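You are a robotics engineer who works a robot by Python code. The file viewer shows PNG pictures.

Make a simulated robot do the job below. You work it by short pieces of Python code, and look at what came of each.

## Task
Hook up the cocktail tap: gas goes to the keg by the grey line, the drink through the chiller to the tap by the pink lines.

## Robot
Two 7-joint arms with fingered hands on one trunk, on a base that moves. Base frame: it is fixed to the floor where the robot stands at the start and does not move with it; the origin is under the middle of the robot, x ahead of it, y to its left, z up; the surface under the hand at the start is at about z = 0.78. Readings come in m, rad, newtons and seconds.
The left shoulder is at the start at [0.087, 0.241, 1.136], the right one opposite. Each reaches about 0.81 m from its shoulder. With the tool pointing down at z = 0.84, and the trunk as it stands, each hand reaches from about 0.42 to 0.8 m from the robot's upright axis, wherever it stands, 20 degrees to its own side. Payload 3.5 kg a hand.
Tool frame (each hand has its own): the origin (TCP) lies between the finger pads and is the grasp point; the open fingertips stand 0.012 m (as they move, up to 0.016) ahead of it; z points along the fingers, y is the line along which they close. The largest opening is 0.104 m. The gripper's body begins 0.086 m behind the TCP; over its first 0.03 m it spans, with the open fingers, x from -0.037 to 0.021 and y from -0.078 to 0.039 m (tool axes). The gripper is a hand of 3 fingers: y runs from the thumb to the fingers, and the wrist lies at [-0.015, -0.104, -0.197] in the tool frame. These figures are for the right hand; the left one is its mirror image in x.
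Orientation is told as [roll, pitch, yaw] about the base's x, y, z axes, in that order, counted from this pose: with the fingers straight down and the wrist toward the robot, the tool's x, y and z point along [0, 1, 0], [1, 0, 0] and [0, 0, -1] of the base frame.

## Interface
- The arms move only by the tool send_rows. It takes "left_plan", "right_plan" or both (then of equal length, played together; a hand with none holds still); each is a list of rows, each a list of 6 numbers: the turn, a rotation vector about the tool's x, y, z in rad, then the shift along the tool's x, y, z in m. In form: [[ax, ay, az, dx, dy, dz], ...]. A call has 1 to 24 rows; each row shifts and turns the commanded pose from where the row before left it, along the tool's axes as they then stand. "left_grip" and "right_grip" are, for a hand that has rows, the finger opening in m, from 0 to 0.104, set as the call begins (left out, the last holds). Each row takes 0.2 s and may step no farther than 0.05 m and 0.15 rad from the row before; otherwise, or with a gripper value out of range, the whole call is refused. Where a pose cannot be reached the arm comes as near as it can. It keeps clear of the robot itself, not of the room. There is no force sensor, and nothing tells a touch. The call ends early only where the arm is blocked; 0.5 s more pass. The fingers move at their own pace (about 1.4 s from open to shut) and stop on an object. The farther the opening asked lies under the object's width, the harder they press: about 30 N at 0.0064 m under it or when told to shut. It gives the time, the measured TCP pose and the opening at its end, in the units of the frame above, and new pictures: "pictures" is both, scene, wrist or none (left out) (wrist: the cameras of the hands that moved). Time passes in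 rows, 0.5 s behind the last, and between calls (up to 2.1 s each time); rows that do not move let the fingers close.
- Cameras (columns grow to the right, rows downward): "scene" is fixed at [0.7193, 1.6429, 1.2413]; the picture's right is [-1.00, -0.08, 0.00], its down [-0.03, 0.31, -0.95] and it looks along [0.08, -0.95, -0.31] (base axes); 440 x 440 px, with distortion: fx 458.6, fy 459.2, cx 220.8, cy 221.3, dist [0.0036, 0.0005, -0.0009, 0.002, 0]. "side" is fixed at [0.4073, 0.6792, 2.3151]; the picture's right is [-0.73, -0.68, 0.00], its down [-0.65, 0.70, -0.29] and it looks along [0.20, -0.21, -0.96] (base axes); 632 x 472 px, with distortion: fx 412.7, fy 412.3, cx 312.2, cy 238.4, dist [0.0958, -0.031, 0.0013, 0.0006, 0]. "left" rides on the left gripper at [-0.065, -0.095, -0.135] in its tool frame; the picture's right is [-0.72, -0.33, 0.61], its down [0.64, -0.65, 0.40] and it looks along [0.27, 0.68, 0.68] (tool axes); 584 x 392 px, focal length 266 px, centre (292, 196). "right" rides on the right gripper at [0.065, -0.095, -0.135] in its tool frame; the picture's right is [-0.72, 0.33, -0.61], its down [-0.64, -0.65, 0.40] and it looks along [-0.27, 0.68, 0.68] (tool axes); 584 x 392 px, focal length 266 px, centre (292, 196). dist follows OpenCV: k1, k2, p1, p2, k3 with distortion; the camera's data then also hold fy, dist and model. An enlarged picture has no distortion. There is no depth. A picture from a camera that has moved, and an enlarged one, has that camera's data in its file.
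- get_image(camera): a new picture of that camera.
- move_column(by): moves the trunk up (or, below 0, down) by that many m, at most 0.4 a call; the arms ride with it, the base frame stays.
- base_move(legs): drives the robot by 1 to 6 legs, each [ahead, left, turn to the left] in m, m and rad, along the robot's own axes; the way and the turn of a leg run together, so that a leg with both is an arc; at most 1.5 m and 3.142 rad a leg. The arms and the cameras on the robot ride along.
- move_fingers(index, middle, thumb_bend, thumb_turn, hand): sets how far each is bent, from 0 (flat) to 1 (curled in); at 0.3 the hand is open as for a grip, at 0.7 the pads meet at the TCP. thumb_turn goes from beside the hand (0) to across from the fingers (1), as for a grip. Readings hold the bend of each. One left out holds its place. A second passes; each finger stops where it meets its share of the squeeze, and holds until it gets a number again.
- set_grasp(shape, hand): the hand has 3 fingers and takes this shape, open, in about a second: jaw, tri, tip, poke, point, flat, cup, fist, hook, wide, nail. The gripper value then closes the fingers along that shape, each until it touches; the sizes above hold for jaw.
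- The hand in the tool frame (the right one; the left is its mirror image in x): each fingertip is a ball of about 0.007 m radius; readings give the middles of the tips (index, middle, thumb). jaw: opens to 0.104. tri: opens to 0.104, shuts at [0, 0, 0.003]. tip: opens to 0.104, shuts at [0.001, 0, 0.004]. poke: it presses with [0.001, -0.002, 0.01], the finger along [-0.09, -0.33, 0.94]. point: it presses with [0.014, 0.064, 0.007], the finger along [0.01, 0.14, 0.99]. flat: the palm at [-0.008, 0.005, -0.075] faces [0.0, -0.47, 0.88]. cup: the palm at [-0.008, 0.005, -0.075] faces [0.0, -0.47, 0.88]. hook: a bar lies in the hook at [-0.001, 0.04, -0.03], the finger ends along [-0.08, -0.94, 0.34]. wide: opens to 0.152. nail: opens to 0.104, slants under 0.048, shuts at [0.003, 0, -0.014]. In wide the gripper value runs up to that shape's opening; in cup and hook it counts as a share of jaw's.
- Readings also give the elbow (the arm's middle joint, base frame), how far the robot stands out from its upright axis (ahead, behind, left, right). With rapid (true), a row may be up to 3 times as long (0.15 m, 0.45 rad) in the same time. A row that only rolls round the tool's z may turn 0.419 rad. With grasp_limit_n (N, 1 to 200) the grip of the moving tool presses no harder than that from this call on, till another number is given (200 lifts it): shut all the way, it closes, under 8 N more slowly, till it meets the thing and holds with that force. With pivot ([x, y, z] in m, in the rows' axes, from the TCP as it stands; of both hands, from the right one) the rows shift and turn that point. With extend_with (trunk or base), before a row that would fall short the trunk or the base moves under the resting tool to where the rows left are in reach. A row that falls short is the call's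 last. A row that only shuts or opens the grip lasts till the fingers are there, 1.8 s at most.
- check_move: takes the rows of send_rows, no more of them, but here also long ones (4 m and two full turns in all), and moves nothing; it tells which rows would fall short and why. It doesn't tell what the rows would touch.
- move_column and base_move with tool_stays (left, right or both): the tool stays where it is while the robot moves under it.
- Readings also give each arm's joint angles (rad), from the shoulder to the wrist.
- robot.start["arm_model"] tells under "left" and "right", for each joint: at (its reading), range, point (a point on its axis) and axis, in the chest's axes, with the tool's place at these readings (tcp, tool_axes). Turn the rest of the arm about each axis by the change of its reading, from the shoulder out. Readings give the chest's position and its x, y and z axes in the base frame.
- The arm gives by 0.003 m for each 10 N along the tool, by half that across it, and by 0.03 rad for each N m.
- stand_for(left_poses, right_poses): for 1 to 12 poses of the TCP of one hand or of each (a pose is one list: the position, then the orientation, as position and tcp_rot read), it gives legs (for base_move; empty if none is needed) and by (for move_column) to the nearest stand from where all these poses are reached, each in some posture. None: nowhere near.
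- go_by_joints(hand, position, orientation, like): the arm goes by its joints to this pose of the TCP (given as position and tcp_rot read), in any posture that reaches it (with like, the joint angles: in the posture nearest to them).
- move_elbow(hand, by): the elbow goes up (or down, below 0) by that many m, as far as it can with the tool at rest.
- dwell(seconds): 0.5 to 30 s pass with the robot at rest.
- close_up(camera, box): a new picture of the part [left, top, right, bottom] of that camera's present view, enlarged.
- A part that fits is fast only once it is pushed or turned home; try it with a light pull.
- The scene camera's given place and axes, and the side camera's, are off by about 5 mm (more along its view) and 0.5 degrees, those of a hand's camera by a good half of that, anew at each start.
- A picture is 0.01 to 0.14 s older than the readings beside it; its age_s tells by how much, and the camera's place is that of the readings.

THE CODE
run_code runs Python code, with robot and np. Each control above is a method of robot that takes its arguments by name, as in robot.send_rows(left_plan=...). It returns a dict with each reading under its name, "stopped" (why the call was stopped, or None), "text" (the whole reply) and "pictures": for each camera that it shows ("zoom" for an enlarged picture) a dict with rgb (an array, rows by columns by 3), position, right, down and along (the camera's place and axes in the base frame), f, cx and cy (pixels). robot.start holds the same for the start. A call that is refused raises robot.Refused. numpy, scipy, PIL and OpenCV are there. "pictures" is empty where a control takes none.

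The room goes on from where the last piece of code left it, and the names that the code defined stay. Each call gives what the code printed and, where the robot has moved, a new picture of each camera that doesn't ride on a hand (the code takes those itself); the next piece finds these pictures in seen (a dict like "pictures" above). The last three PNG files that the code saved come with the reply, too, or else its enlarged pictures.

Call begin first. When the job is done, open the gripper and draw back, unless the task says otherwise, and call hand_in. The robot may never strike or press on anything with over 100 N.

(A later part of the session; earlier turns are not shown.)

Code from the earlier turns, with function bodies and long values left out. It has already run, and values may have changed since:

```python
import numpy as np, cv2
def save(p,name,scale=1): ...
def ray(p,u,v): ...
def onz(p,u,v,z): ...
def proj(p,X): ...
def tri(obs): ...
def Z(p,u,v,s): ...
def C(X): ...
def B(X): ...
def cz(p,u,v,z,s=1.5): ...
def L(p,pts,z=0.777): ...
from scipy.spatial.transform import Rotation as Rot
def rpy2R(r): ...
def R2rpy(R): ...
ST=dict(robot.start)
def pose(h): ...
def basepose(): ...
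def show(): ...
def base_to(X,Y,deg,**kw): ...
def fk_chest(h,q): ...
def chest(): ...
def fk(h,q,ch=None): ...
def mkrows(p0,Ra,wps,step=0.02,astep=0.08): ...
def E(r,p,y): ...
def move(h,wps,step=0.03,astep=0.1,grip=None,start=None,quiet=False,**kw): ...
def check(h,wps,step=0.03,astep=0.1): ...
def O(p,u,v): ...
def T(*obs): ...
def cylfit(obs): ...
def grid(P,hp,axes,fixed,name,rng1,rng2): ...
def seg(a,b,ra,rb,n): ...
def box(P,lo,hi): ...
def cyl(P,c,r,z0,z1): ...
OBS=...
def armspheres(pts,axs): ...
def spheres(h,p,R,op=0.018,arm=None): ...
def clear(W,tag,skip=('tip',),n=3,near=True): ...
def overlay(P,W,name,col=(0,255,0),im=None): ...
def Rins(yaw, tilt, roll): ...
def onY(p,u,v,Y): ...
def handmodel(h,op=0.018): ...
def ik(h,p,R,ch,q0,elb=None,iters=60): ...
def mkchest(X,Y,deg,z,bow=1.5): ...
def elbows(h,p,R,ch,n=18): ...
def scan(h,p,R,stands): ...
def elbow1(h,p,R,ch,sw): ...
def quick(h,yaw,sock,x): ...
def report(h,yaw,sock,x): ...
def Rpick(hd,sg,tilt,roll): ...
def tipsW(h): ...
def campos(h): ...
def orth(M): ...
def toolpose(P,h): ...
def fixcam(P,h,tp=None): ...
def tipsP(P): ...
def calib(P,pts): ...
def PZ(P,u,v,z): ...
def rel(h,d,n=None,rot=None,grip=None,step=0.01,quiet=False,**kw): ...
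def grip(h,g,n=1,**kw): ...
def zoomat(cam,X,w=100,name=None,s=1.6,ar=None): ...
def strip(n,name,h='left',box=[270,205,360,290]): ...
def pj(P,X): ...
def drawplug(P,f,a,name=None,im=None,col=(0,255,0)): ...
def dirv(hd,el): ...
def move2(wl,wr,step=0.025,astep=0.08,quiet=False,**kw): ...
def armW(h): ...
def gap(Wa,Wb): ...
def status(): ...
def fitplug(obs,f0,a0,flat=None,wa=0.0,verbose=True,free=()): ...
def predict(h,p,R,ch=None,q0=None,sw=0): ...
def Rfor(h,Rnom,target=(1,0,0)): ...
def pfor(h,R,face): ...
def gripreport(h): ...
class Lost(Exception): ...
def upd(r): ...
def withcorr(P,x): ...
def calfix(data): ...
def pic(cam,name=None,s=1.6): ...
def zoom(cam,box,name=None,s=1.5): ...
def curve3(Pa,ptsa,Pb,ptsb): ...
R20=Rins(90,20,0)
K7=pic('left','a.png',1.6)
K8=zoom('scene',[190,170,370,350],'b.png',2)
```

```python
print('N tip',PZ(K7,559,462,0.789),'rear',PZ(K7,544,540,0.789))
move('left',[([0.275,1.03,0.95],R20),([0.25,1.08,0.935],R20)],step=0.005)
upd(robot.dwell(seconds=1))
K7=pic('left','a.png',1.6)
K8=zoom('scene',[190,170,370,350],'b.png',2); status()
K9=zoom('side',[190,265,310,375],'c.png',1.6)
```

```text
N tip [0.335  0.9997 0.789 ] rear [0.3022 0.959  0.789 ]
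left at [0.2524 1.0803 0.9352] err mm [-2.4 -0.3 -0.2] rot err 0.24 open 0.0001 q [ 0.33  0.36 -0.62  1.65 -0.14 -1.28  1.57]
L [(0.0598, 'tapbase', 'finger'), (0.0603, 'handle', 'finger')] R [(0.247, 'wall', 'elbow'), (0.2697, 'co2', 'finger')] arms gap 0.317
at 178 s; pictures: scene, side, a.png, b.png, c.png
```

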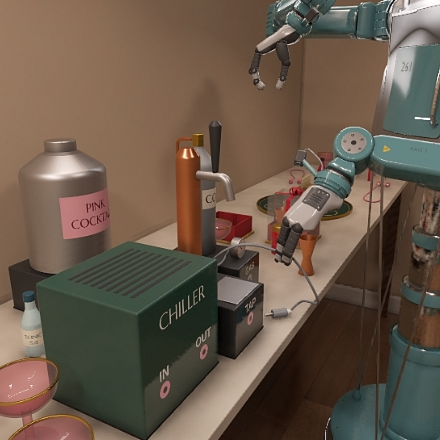

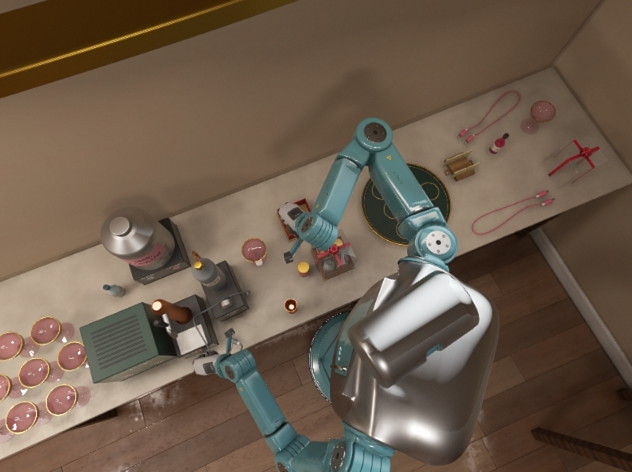

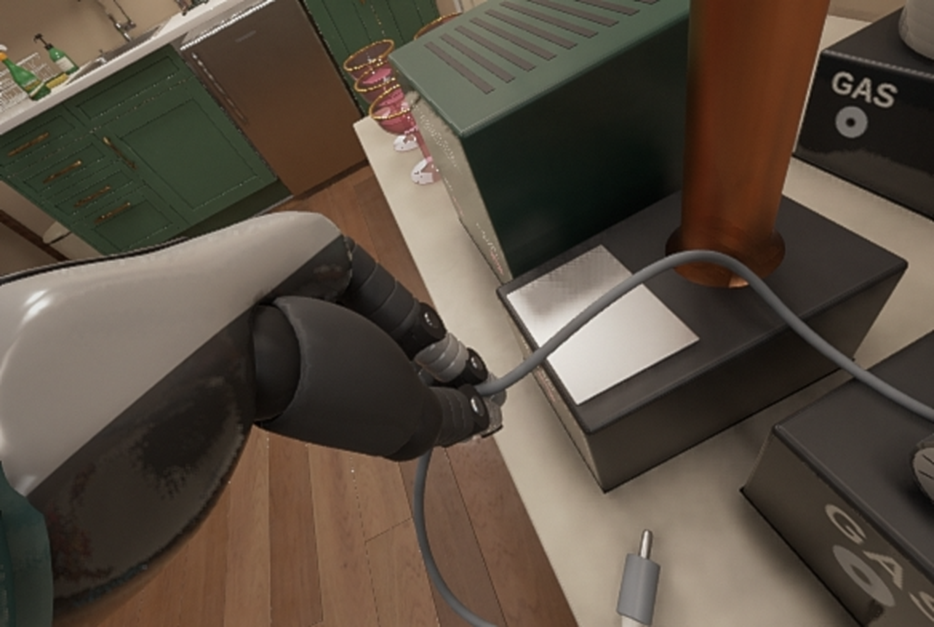

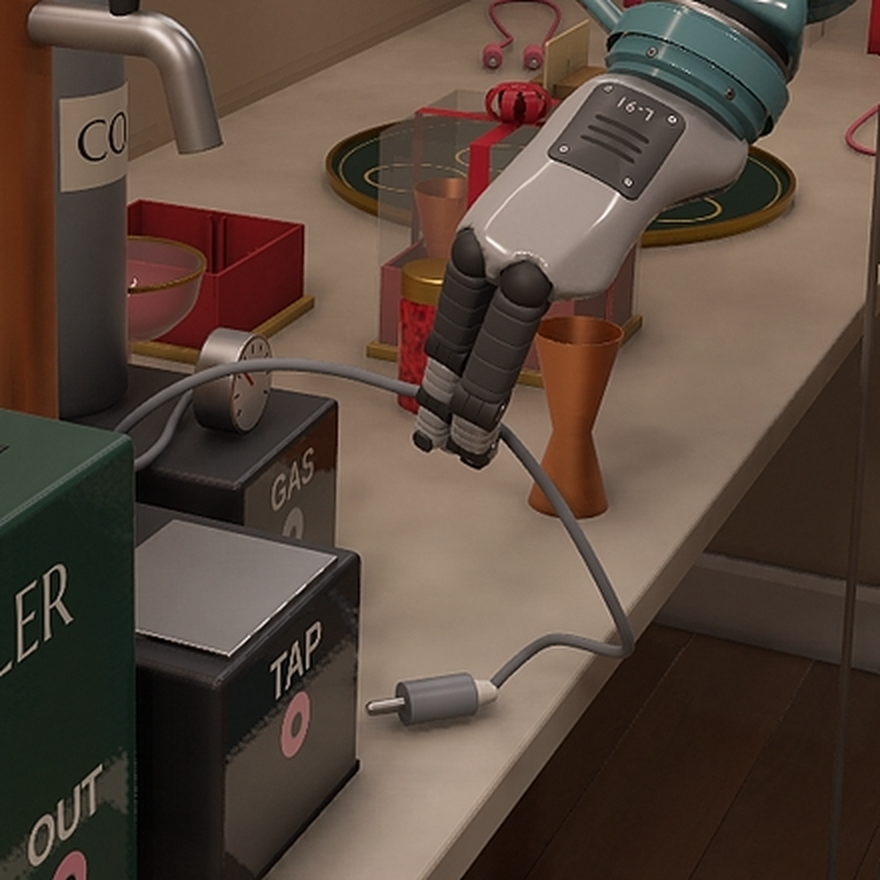

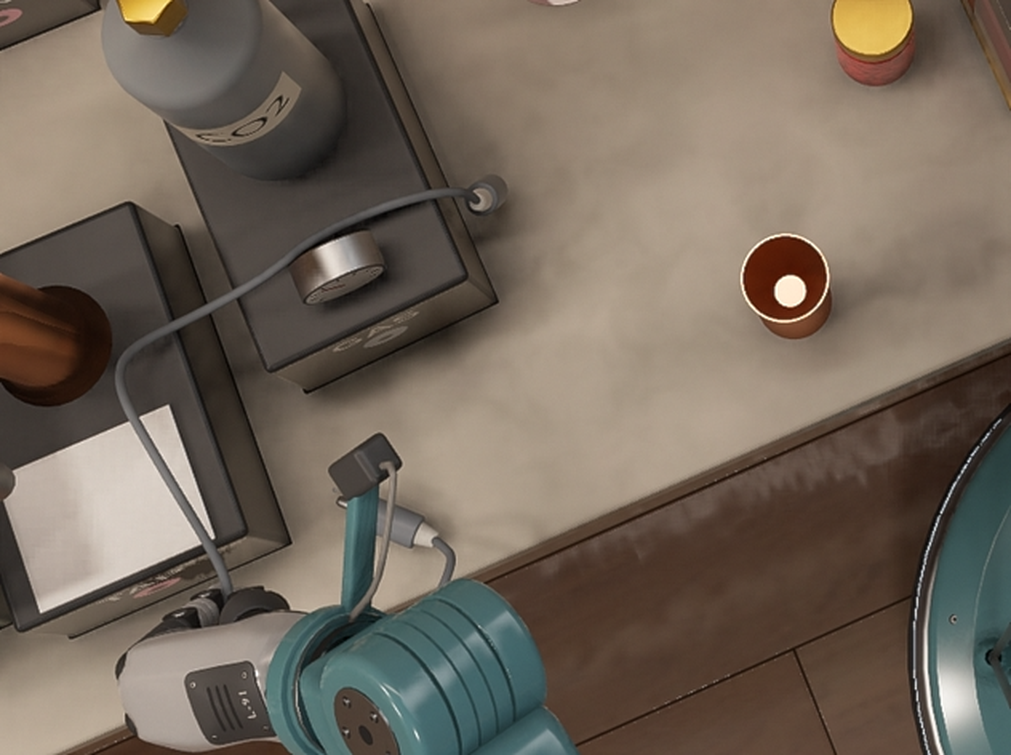

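```python
W,tag=spheres('left',np.array([0.345,1.045,0.90]),R20,op=0.03); print(clear(W,tag,skip=(),n=3))
move('left',[([0.30,1.06,0.93],R20),([0.35,1.045,0.905],R20)],step=0.005)
upd(robot.dwell(seconds=1))
K7=pic('left','a.png',1.6)
K8=zoom('scene',[190,170,370,350],'b.png',2); status()
```

```text
[(0.0083, 'tapbase', 'tip'), (0.0192, 'gasbase', 'tip'), (0.0308, 'gauge', 'tip')]
left at [0.3471 1.0446 0.9053] err mm [ 2.9  0.4 -0.3] rot err 0.44 open 0.0001 q [ 0.5   0.08 -0.71  1.23 -0.28 -1.19  1.66]
L [(0.0169, 'tapbase', 'finger'), (0.0306, 'gasbase', 'thumb')] R [(0.2455, 'wall', 'elbow'), (0.2697, 'co2', 'finger')] arms gap 0.273
at 184 s; pictures: scene, side, a.png, b.png
```

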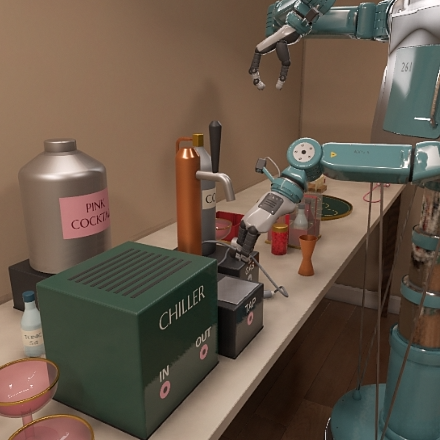

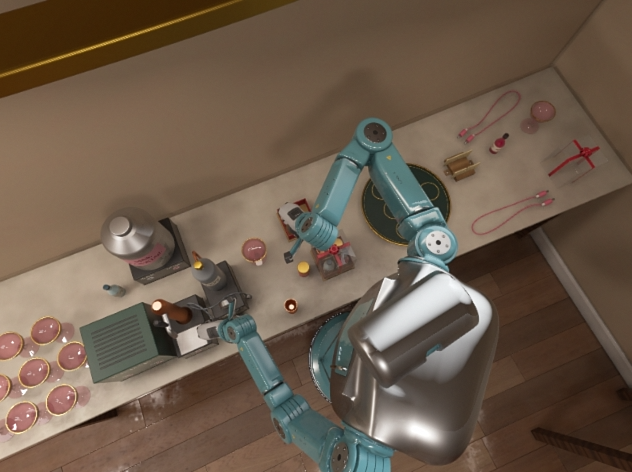

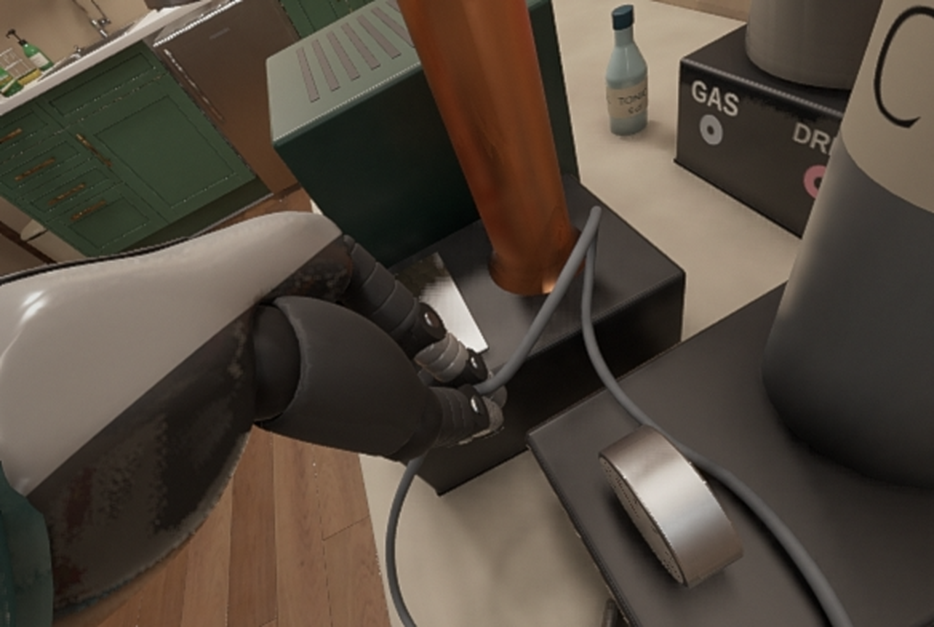

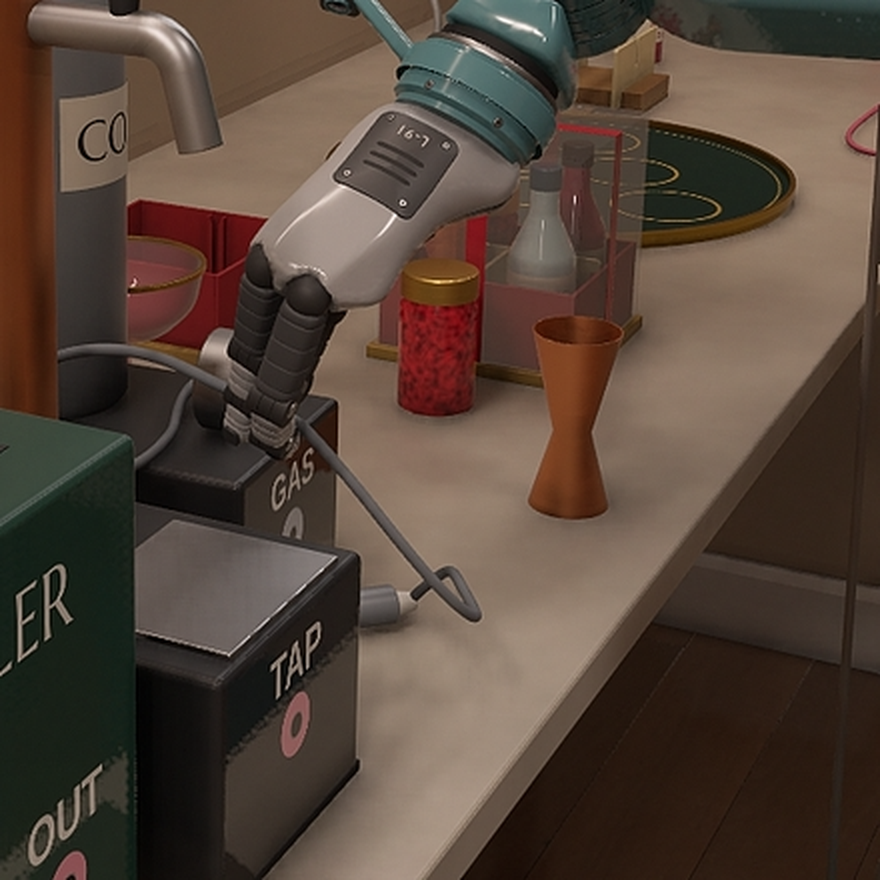

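```python
grip('left',0.025)
move('left',[([0.33,1.04,0.95],R20),([0.25,1.0,0.97],R20)],step=0.01)
upd(robot.dwell(seconds=1))
K7=pic('left','a.png',2)
K8=zoom('scene',[190,190,350,350],'b.png',2); status()
K9=zoom('side',[185,255,305,365],'c.png',1.8)
```

```text
left open 0.0238 tips [[-0.0058, 0.0194, 0.0042], [0.0115, 0.019, 0.0038], [0.0, -0.0211, 0.0032]] bend [0.6, 0.61, 0.61, 1.0]
left at [0.2524 0.9997 0.9689] err mm [-2.4  0.3  1.1] rot err 0.19 open 0.0241 q [ 0.27  0.32 -0.72  1.9  -0.25 -1.54  1.64]
L [(0.0966, 'handle', 'finger'), (0.1031, 'tapbase', 'finger')] R [(0.2455, 'wall', 'elbow'), (0.2697, 'co2', 'finger')] arms gap 0.251
at 189 s; pictures: scene, side, a.png, b.png, c.png
```

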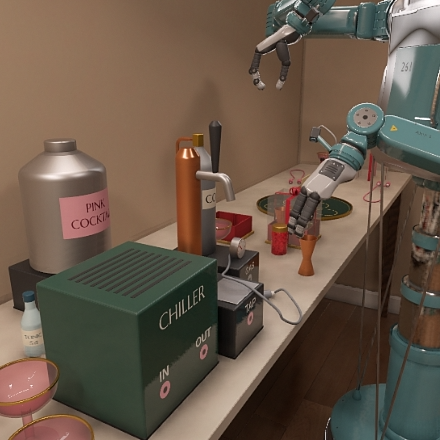

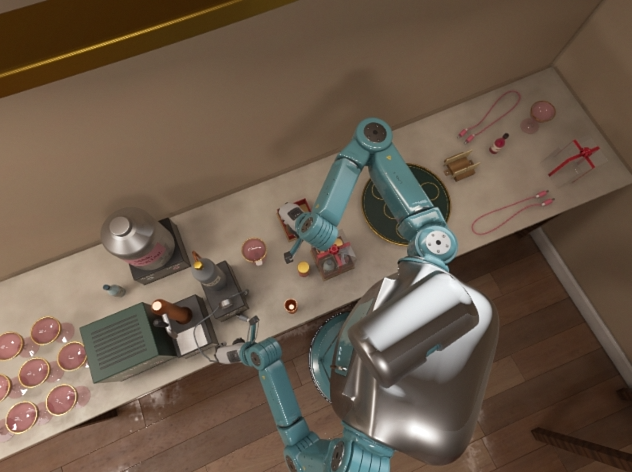

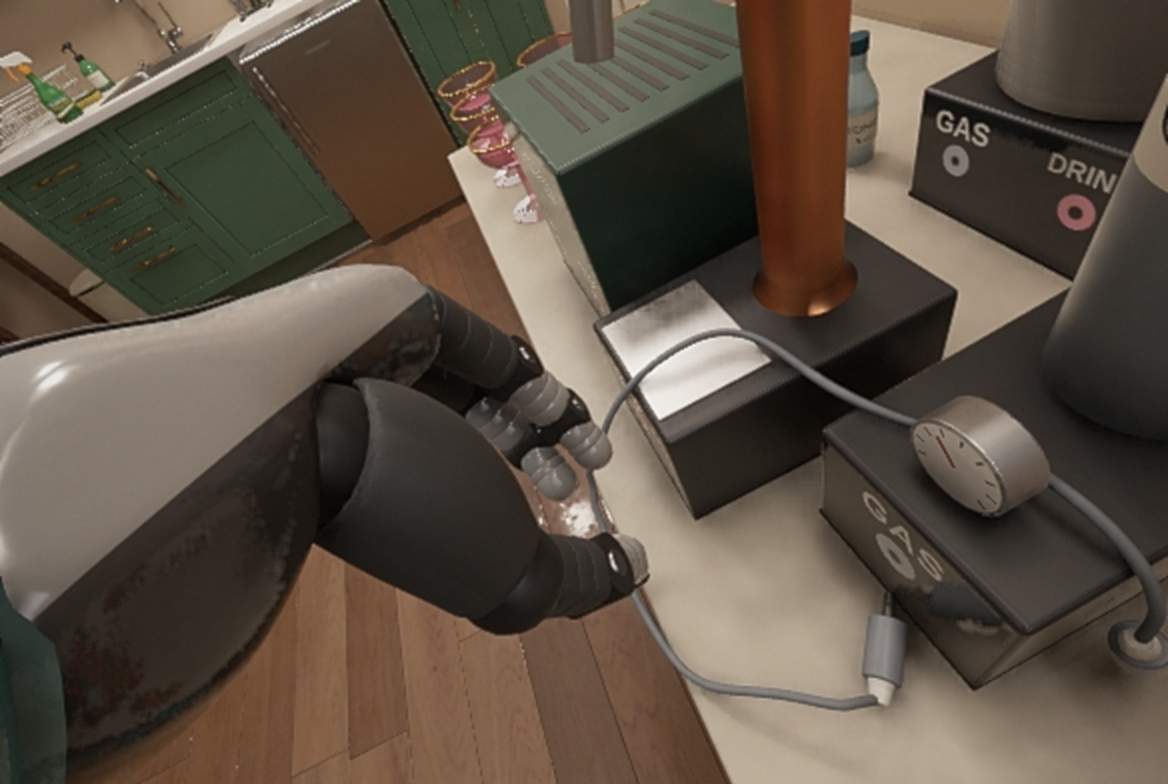

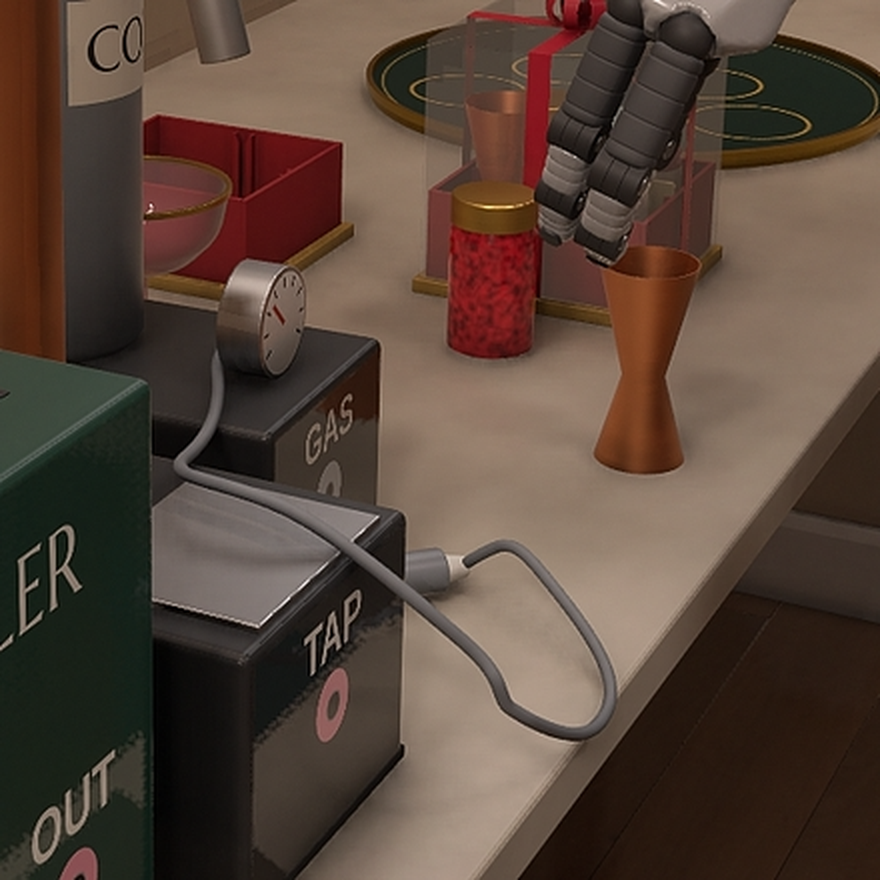

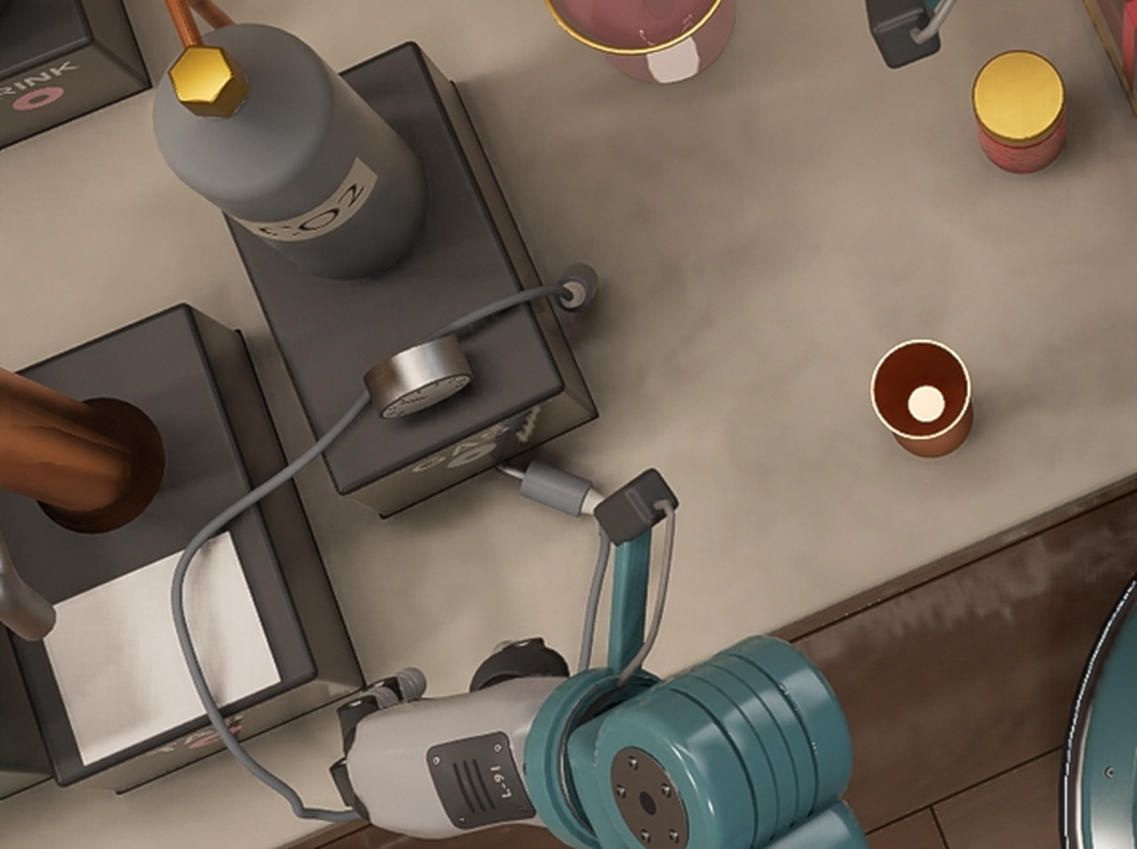

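```python
print('N tip',PZ(K9,500,467,0.789),'rear',PZ(K9,590,500,0.789))
Rn=Rpick(22,1,15,-2)
r=upd(robot.move_column(by=-0.07))
check('left',[([0.30,0.97,0.88],Rn),([0.335,0.96,0.793],Rn)])
move('left',[([0.29,0.98,0.875],Rn)],grip=0.036,step=0.015); status()
upd(robot.dwell(seconds=0.5))
N1=zoomat('left',[0.33,0.955,0.79],190,'a.png',2)
```

```text
N tip [0.3594 0.9796 0.789 ] rear [0.3286 0.9461 0.789 ]
every row is in reach
left fingertips at the last pose, as now bent (base frame): [[0.707, 0.756, 0.79], [0.691, 0.756, 0.786], [0.699, 0.715, 0.788]]
left at [0.2912 0.9796 0.8753] err mm [-1.2  0.4 -0.3] rot err 0.15 open 0.0339 q [ 0.39 -0.02 -0.77  1.54 -0.52 -1.78  1.88]
L [(0.0537, 'gasbase', 'thumb'), (0.056, 'tapbase', 'finger')] R [(0.237, 'gift', 'finger'), (0.2379, 'wall', 'elbow')] arms gap 0.19
at 193 s; pictures: scene, side, a.png
```

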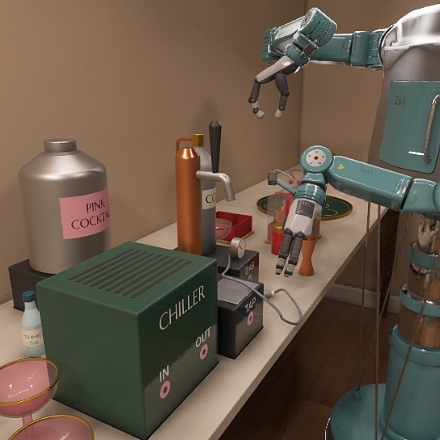

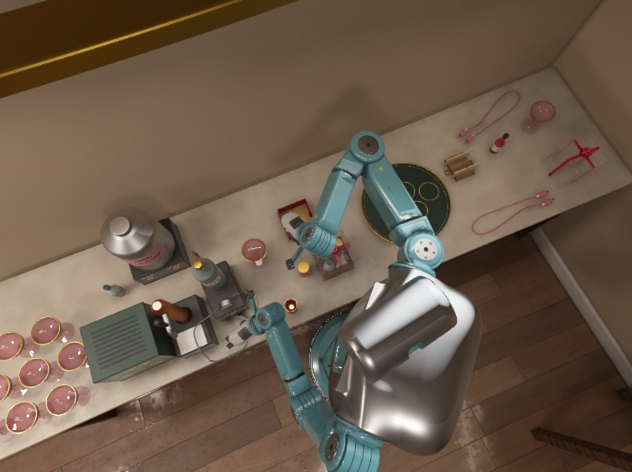

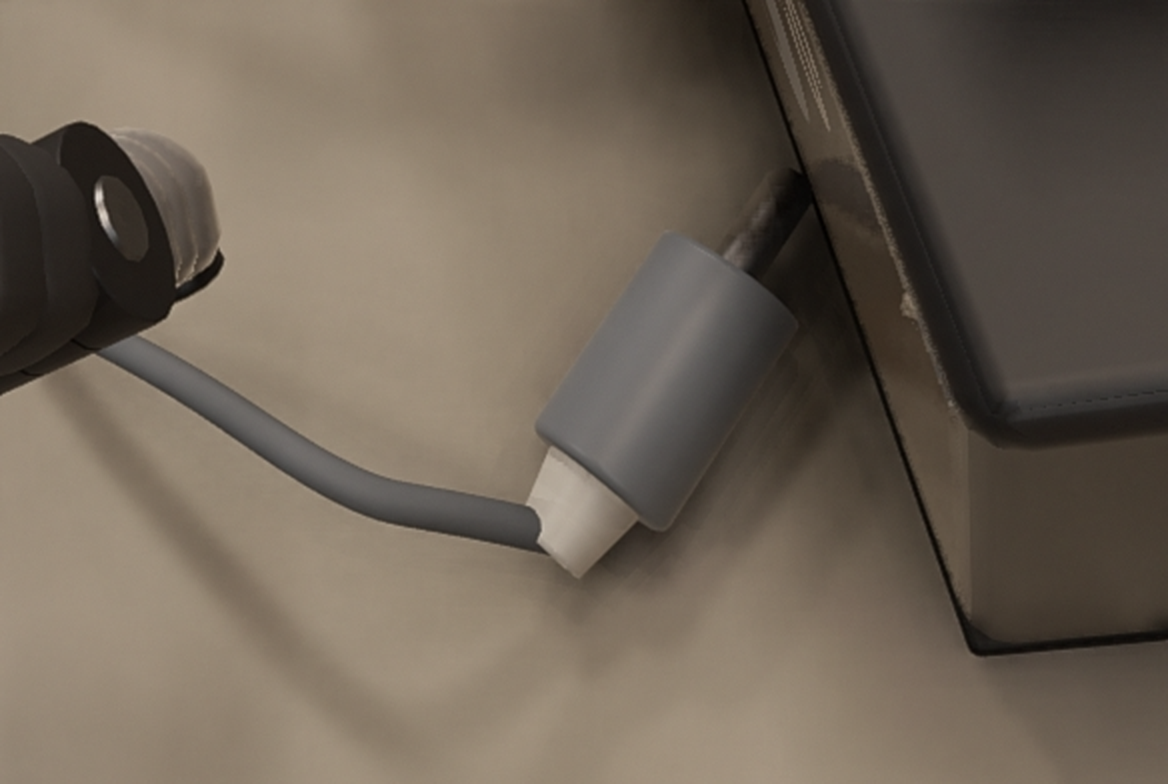

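```python
obs=[(N1,'b',655,245),(N1,'b',545,412),(N1,'b',792,338),(N1,'b',680,508),(N1,'p',722,245),(N1,'p',775,172),(N1,'p',762,278),(N1,'p',806,210),(N1,0.0,735,275),(N1,-0.039,552,541)]
f,a=fitplug(obs,[0.348,0.967,0.789],dirv(0.75,0)); f,a=fitplug(obs,f,a,flat=0.789); drawplug(N1,f,a,'a.png'); fN,aN=f,a
print('stand face',PZ(N1,745,0,0.78),PZ(N1,972,650,0.78))
OBS['gasbase']=lambda P:box((P-[0.3628,0.9835,0])@Rot.from_euler('z',3.0,degrees=True).as_matrix(),[0,-0.056,0.7],[0.18,0.056,0.875])
for hd in(20,25,30,35,40,45):
  for tl in (5,15):
    R=Rpick(hd,1,tl,-1); c=fN-aN*0.0145; p=c+R[:,0]*0.0+[0,0,0.004]-dirv(np.radians(hd),0)*(-0.0025+0.004*np.sin(np.radians(tl)))
    W,tag=spheres('left',p,R,op=0.03); print(hd,tl,p,[c for c in clear(W,tag,skip=(),n=4) if c[1]!='counter'])
```

```text
face [0.3503 0.9666 0.7919] axis [0.7021 0.7089 0.0672] heading 45.3 elev 3.9 rms mm 0.21 shift []
face [0.3501 0.9673 0.789 ] axis [0.6926 0.7213 0.0001] heading 46.2 elev 0.0 rms mm 0.22 shift []
stand face [0.3608 1.008  0.78  ] [0.365  0.9274 0.78  ]
20 5 [0.342  0.9576 0.793 ] [(0.0042, 'gasbase', 'thumb'), (0.0223, 'gauge', 'palm'), (0.0656, 'tapbase', 'finger')]
20 15 [0.3414 0.9574 0.793 ] [(0.008, 'gasbase', 'tip'), (0.0401, 'gauge', 'palm'), (0.0547, 'jigger', 'flange')]
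25 5 [0.342  0.9578 0.793 ] [(0.0014, 'gasbase', 'thumb'), (0.0215, 'gauge', 'palm'), (0.0598, 'co2', 'cam')]
25 15 [0.3413 0.9575 0.793 ] [(0.0062, 'gasbase', 'tip'), (0.0396, 'gauge', 'palm'), (0.0542, 'jigger', 'flange')]
30 5 [0.3419 0.958  0.793 ] [(-0.0015, 'gasbase', 'thumb'), (0.0208, 'gauge', 'palm'), (0.0495, 'co2', 'cam')]
30 15 [0.3413 0.9576 0.793 ] [(0.0039, 'gasbase', 'thumb'), (0.0387, 'gauge', 'palm'), (0.0546, 'jigger', 'flange')]
35 5 [0.3418 0.9581 0.793 ] [(-0.0047, 'gasbase', 'thumb'), (0.019, 'gauge', 'palm'), (0.0392, 'co2', 'cam')]
35 15 [0.3412 0.9577 0.793 ] [(0.0015, 'gasbase', 'thumb'), (0.0372, 'gauge', 'thumb'), (0.0551, 'jigger', 'flange')]
40 5 [0.3417 0.9583 0.793 ] [(-0.0078, 'gasbase', 'thumb'), (0.0173, 'gauge', 'palm'), (0.0288, 'co2', 'cam')]
40 15 [0.3411 0.9578 0.793 ] [(-0.0008, 'gasbase', 'thumb'), (0.035, 'gauge', 'thumb'), (0.0538, 'co2', 'cam')]
45 5 [0.3415 0.9584 0.793 ] [(-0.0104, 'gasbase', 'thumb'), (0.0155, 'gauge', 'palm'), (0.0184, 'co2', 'cam')]
45 15 [0.3411 0.9579 0.793 ] [(-0.0036, 'gasbase', 'thumb'), (0.0327, 'gauge', 'thumb'), (0.0443, 'co2', 'cam')]
at 193 s; pictures: a.png
```

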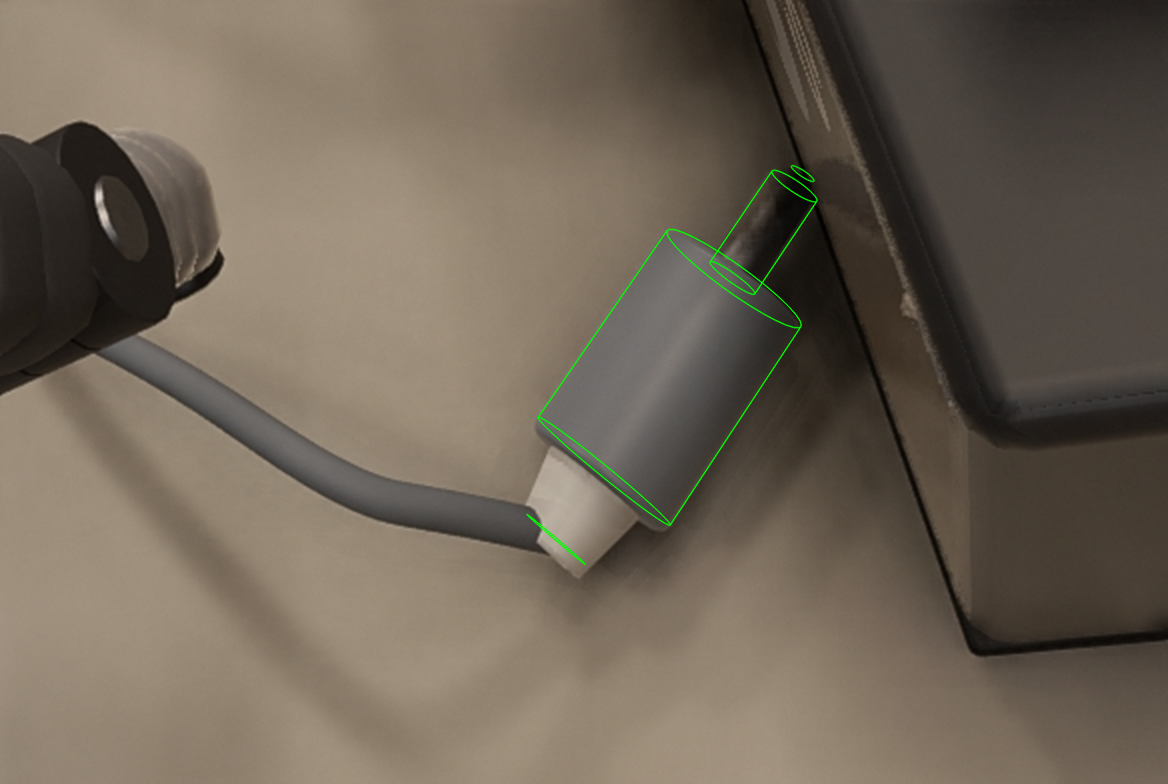

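```python
Rn=Rpick(25,1,15,-1)
move('left',[([0.325,0.9565,0.85],Rn),([0.3405,0.9565,0.815],Rn)],step=0.012)
p,R=pose('left'); print(tipsW('left'))
move('left',([0.3405,0.9565,0.7955],Rn),step=0.005); print(tipsW('left'))
N2=zoom('left',[250,195,395,305],'a.png',1.5)
grip('left',0.0,grasp_limit_n=5); upd(robot.dwell(seconds=0.5)); print(ST['left_opening'])
N3=zoom('left',[250,195,395,305],'b.png',1.5)
move('left',[([0.33,0.957,0.797],Rpick(18,1,15,-1)),([0.312,0.965,0.7965],Rpick(0,1,15,-1))],step=0.004,astep=0.04)
N4=zoom('left',[250,195,395,305],'c.png',1.5); print(ST['left_opening'],ST['left_fingertips'])
```

```text
left at [0.3372 0.9557 0.8136] err mm [3.3 0.8 1.4] rot err 0.11 open 0.0339 q [ 0.6  -0.12 -1.01  1.04 -0.3  -1.64  2.24]
[[0.3329 0.9816 0.8115 0.007 ]
 [0.3176 0.9741 0.8072 0.007 ]
 [0.3493 0.9331 0.8111 0.007 ]]
left at [0.3415 0.956  0.7957] err mm [-1.   0.5 -0.2] rot err 0.11 open 0.0339 q [ 0.67 -0.13 -1.14  0.92 -0.17 -1.58  2.34]
[[0.3372 0.9819 0.7936 0.007 ]
 [0.322  0.9744 0.7893 0.007 ]
 [0.3537 0.9334 0.7932 0.007 ]]
left open 0.0151 tips [[-0.0061, 0.0175, 0.0046], [0.0104, 0.0118, 0.0037], [0.0005, -0.0189, 0.0029]] bend [0.62, 0.67, 0.63, 1.0]
0.0151
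left at [0.3149 0.9642 0.7977] err mm [-2.9  0.8 -1.2] rot err 0.27 open 0.0132 q [ 0.65  0.22 -1.32  1.37 -0.09 -1.43  2.13]
0.0132 [[-0.0056, 0.0137, 0.0041], [0.011, 0.0095, 0.0033], [-0.0005, -0.0166, 0.0029]]
at 200 s; pictures: scene, side, a.png, b.png, c.png
```

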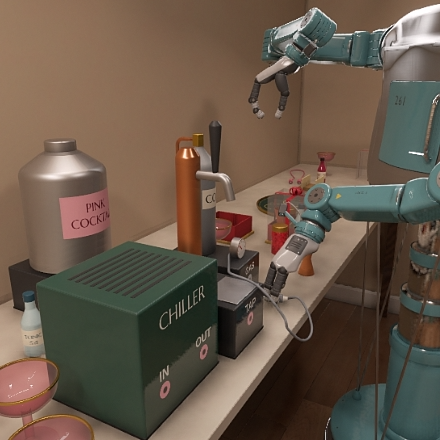

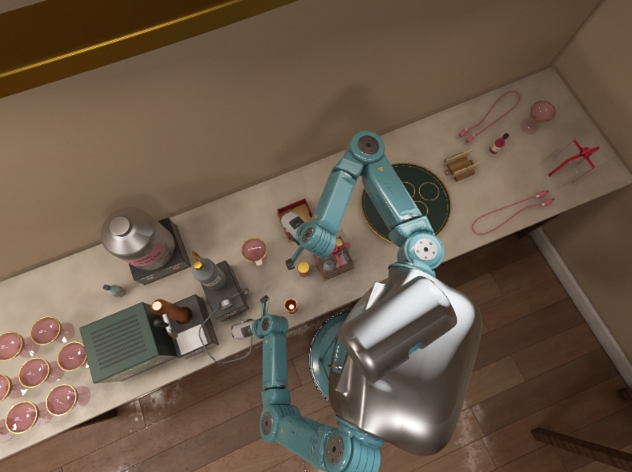

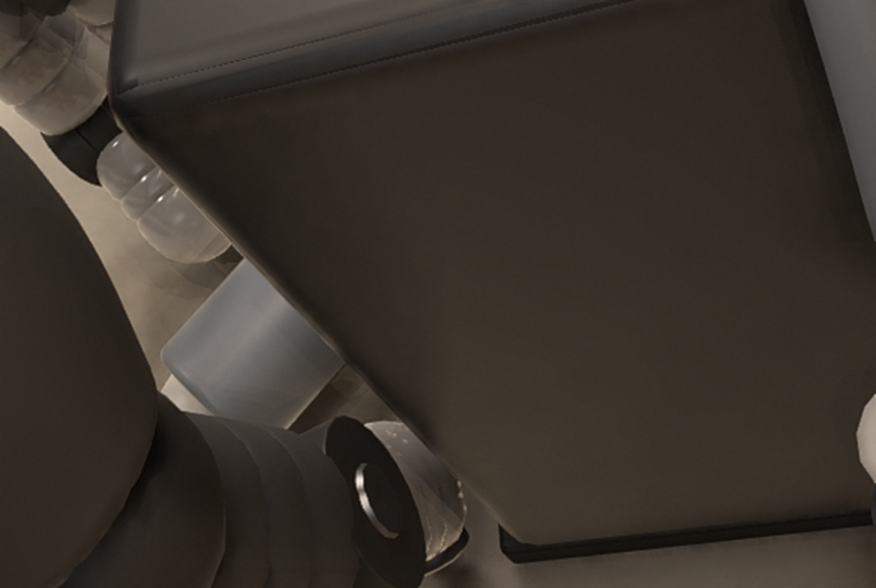

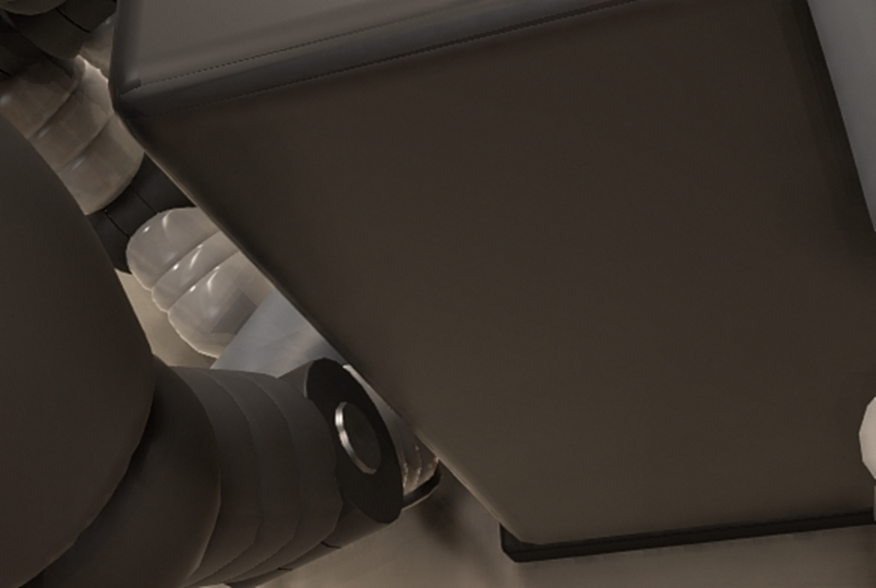

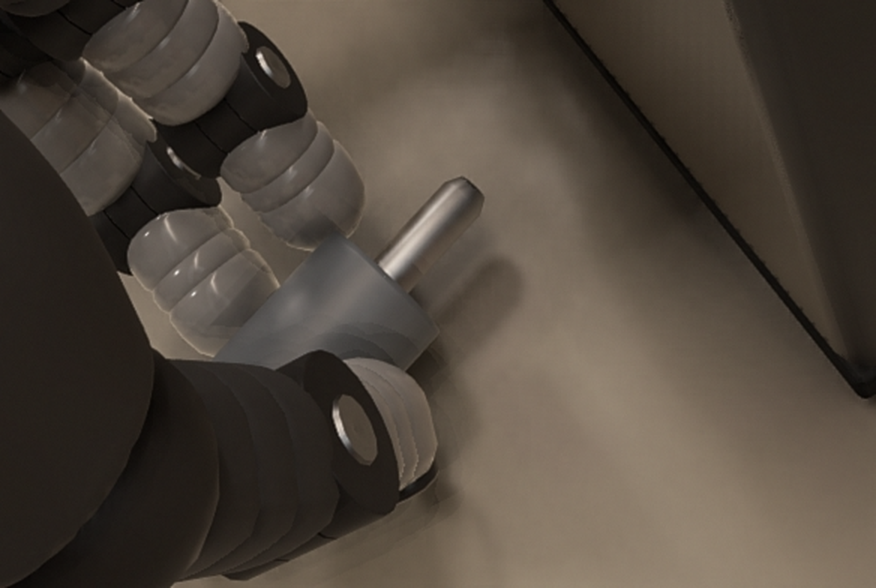

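```python
move('left',[([0.322,0.972,0.7955],Rpick(-18,1,15,-1))],step=0.004,astep=0.04)
grip('left',0.03); upd(robot.dwell(seconds=1))
N5=zoom('left',[240,185,400,320],'a.png',2)
K8=zoom('scene',[200,220,350,370],'b.png',2)
```

```text
left at [0.3208 0.9727 0.7956] err mm [ 1.2 -0.7 -0.1] rot err 0.16 open 0.0145 q [ 0.7   0.33 -1.39  1.42 -0.01 -1.18  1.93]
left open 0.0322 tips [[-0.0072, 0.0224, 0.0048], [0.01, 0.0269, 0.0034], [0.0006, -0.0234, 0.0029]] bend [0.59, 0.55, 0.59, 1.0]
at 205 s; pictures: scene, side, a.png, b.png
```

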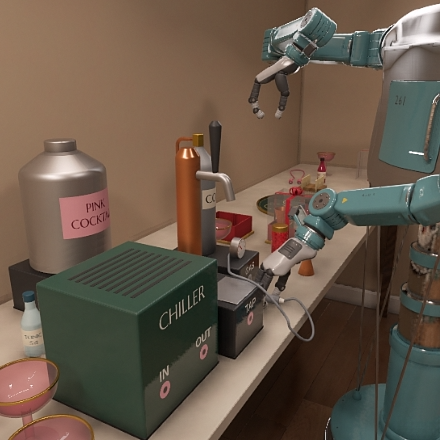

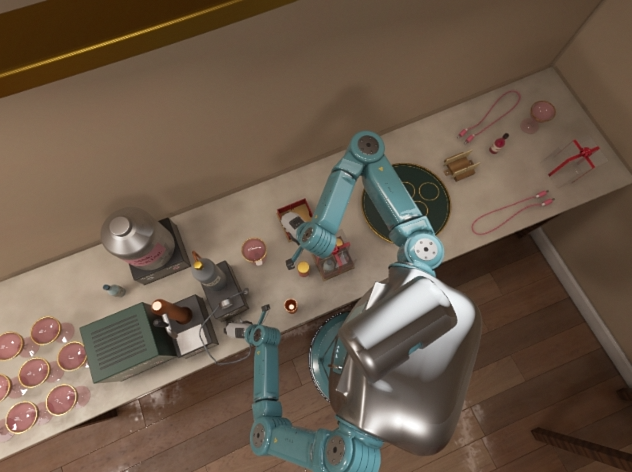

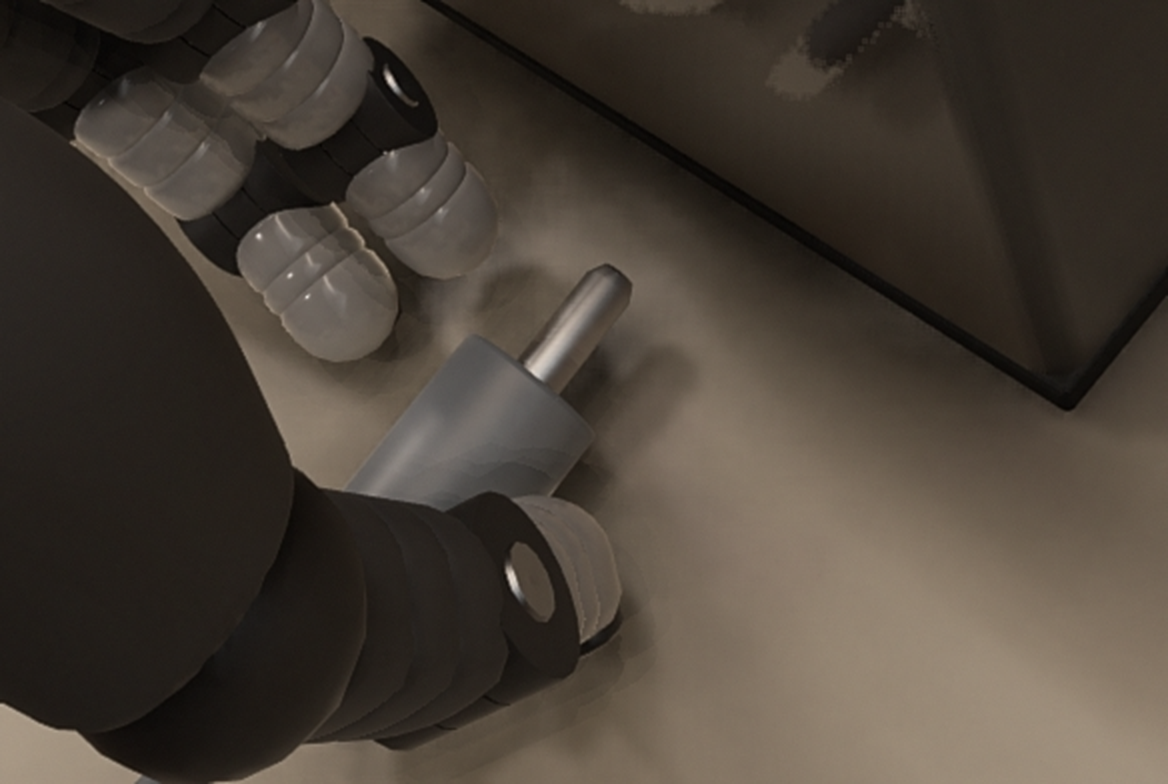

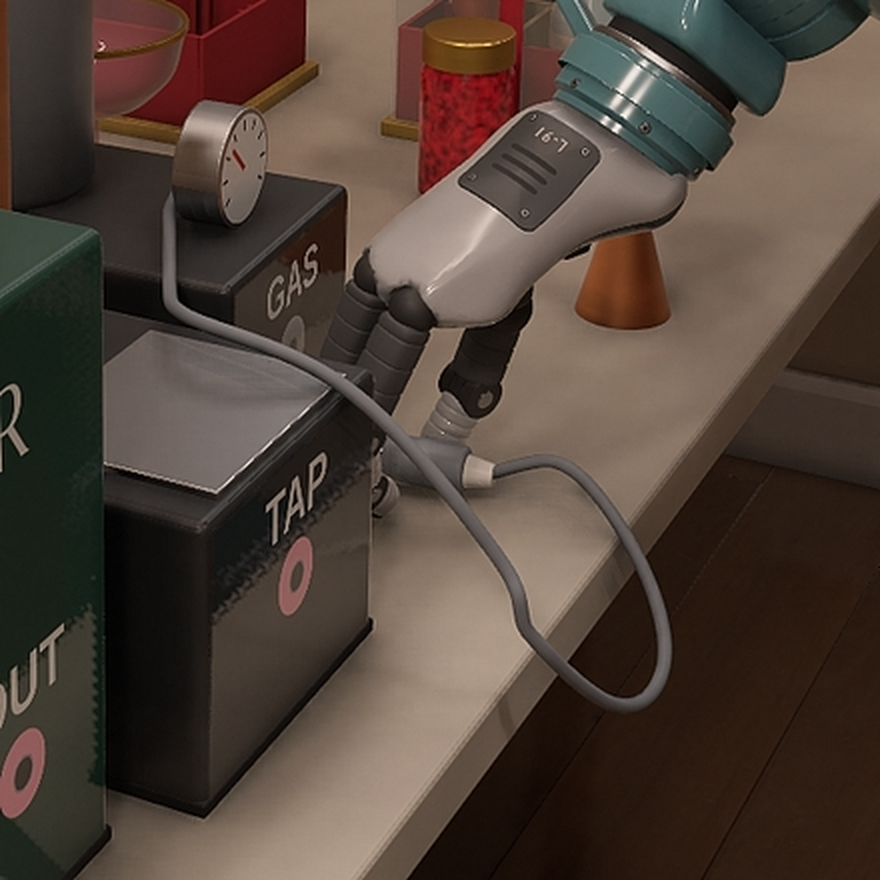

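```python
obs=[(N5,'b',465,343),(N5,'b',350,484),(N5,'b',590,445),(N5,'b',553,495),(N5,'p',520,358),(N5,'p',585,275),(N5,'p',560,392),(N5,'p',625,308),(N5,0.0165,619,274),(N5,'fc',530,372),(N5,'fc',575,410)]
f,a=fitplug(obs,[0.335,0.97,0.789],dirv(0.1,0)); f,a=fitplug(obs,f,a,flat=0.789); fN,aN=f,a
TIPS={'right':np.array([[0.0056,0.015,0.0040],[-0.011,0.015,0.0042],[0.0003,-0.015,0.0025]])}
TIPS['left']=TIPS['right']*[-1,1,1]
def grasppose(h,f,a,sg,tilt,front=0.0068,zlow=0.7875,roll=None):
    hd=np.degrees(np.arctan2(a[1],a[0])); t=TIPS[h]
    if roll is None:
        rs=np.arange(-15,8,0.25); d=[(lambda z:abs(z[2]-min(z[0],z[1])-0.0005))((t@Rpick(hd,sg,tilt,r).T)[:,2]) for r in rs]; roll=rs[int(np.argmin(d))]
    R=Rpick(hd,sg,tilt,roll); w=t@R.T; ah=dirv(np.radians(hd),0); side=np.cross([0,0,1],ah)
    al=(w[:2]@ah).max(); mid=((w[0]+w[1])/2+w[2])@side/2
    p=np.array(f)-ah*(front+al)-side*mid; p[2]=zlow-w[:,2].min()
    print('roll',roll,'tips z',(p+w)[:,2],'along',(p+w-f)@ah)
    return p,R
pN,RN=grasppose('left',fN,aN,1,11)
move('left',[(pose('left')[0]+[0,0,0.003],pose('left')[1]),(pN+[0,0,0.003],RN)],grip=0.036,step=0.003,astep=0.04)
upd(robot.dwell(seconds=0.5))
N6=zoom('left',[250,195,395,305],None,2); im=overlay(N6,tipsP(N6),'a.png'); drawplug(N6,fN,aN,'a.png',im=im,col=(255,255,0)); print(tipsP(N6))
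```

```text
face [0.3279 0.9698 0.7886] axis [ 0.9868  0.1585 -0.0339] heading 9.1 elev -1.9 rms mm 0.07 shift []
face [0.328  0.9696 0.789 ] axis [ 0.9902  0.1398 -0.0004] heading 8.0 elev -0.0 rms mm 0.11 shift []
roll -6.25 tips z [0.7908 0.7875 0.788 ] along [-0.0068 -0.0231 -0.0123]
left at [0.3132 0.9648 0.7957] err mm [ 1.9  2.6 -0.6] rot err 0.57 open 0.0348 q [ 0.66  0.09 -1.32  1.21 -0.12 -1.57  2.18]
[[0.3173 0.9909 0.7955 0.0072]
 [0.3003 0.9891 0.7921 0.0072]
 [0.3175 0.9405 0.7906 0.0072]]
at 208 s; pictures: scene, side, a.png
```

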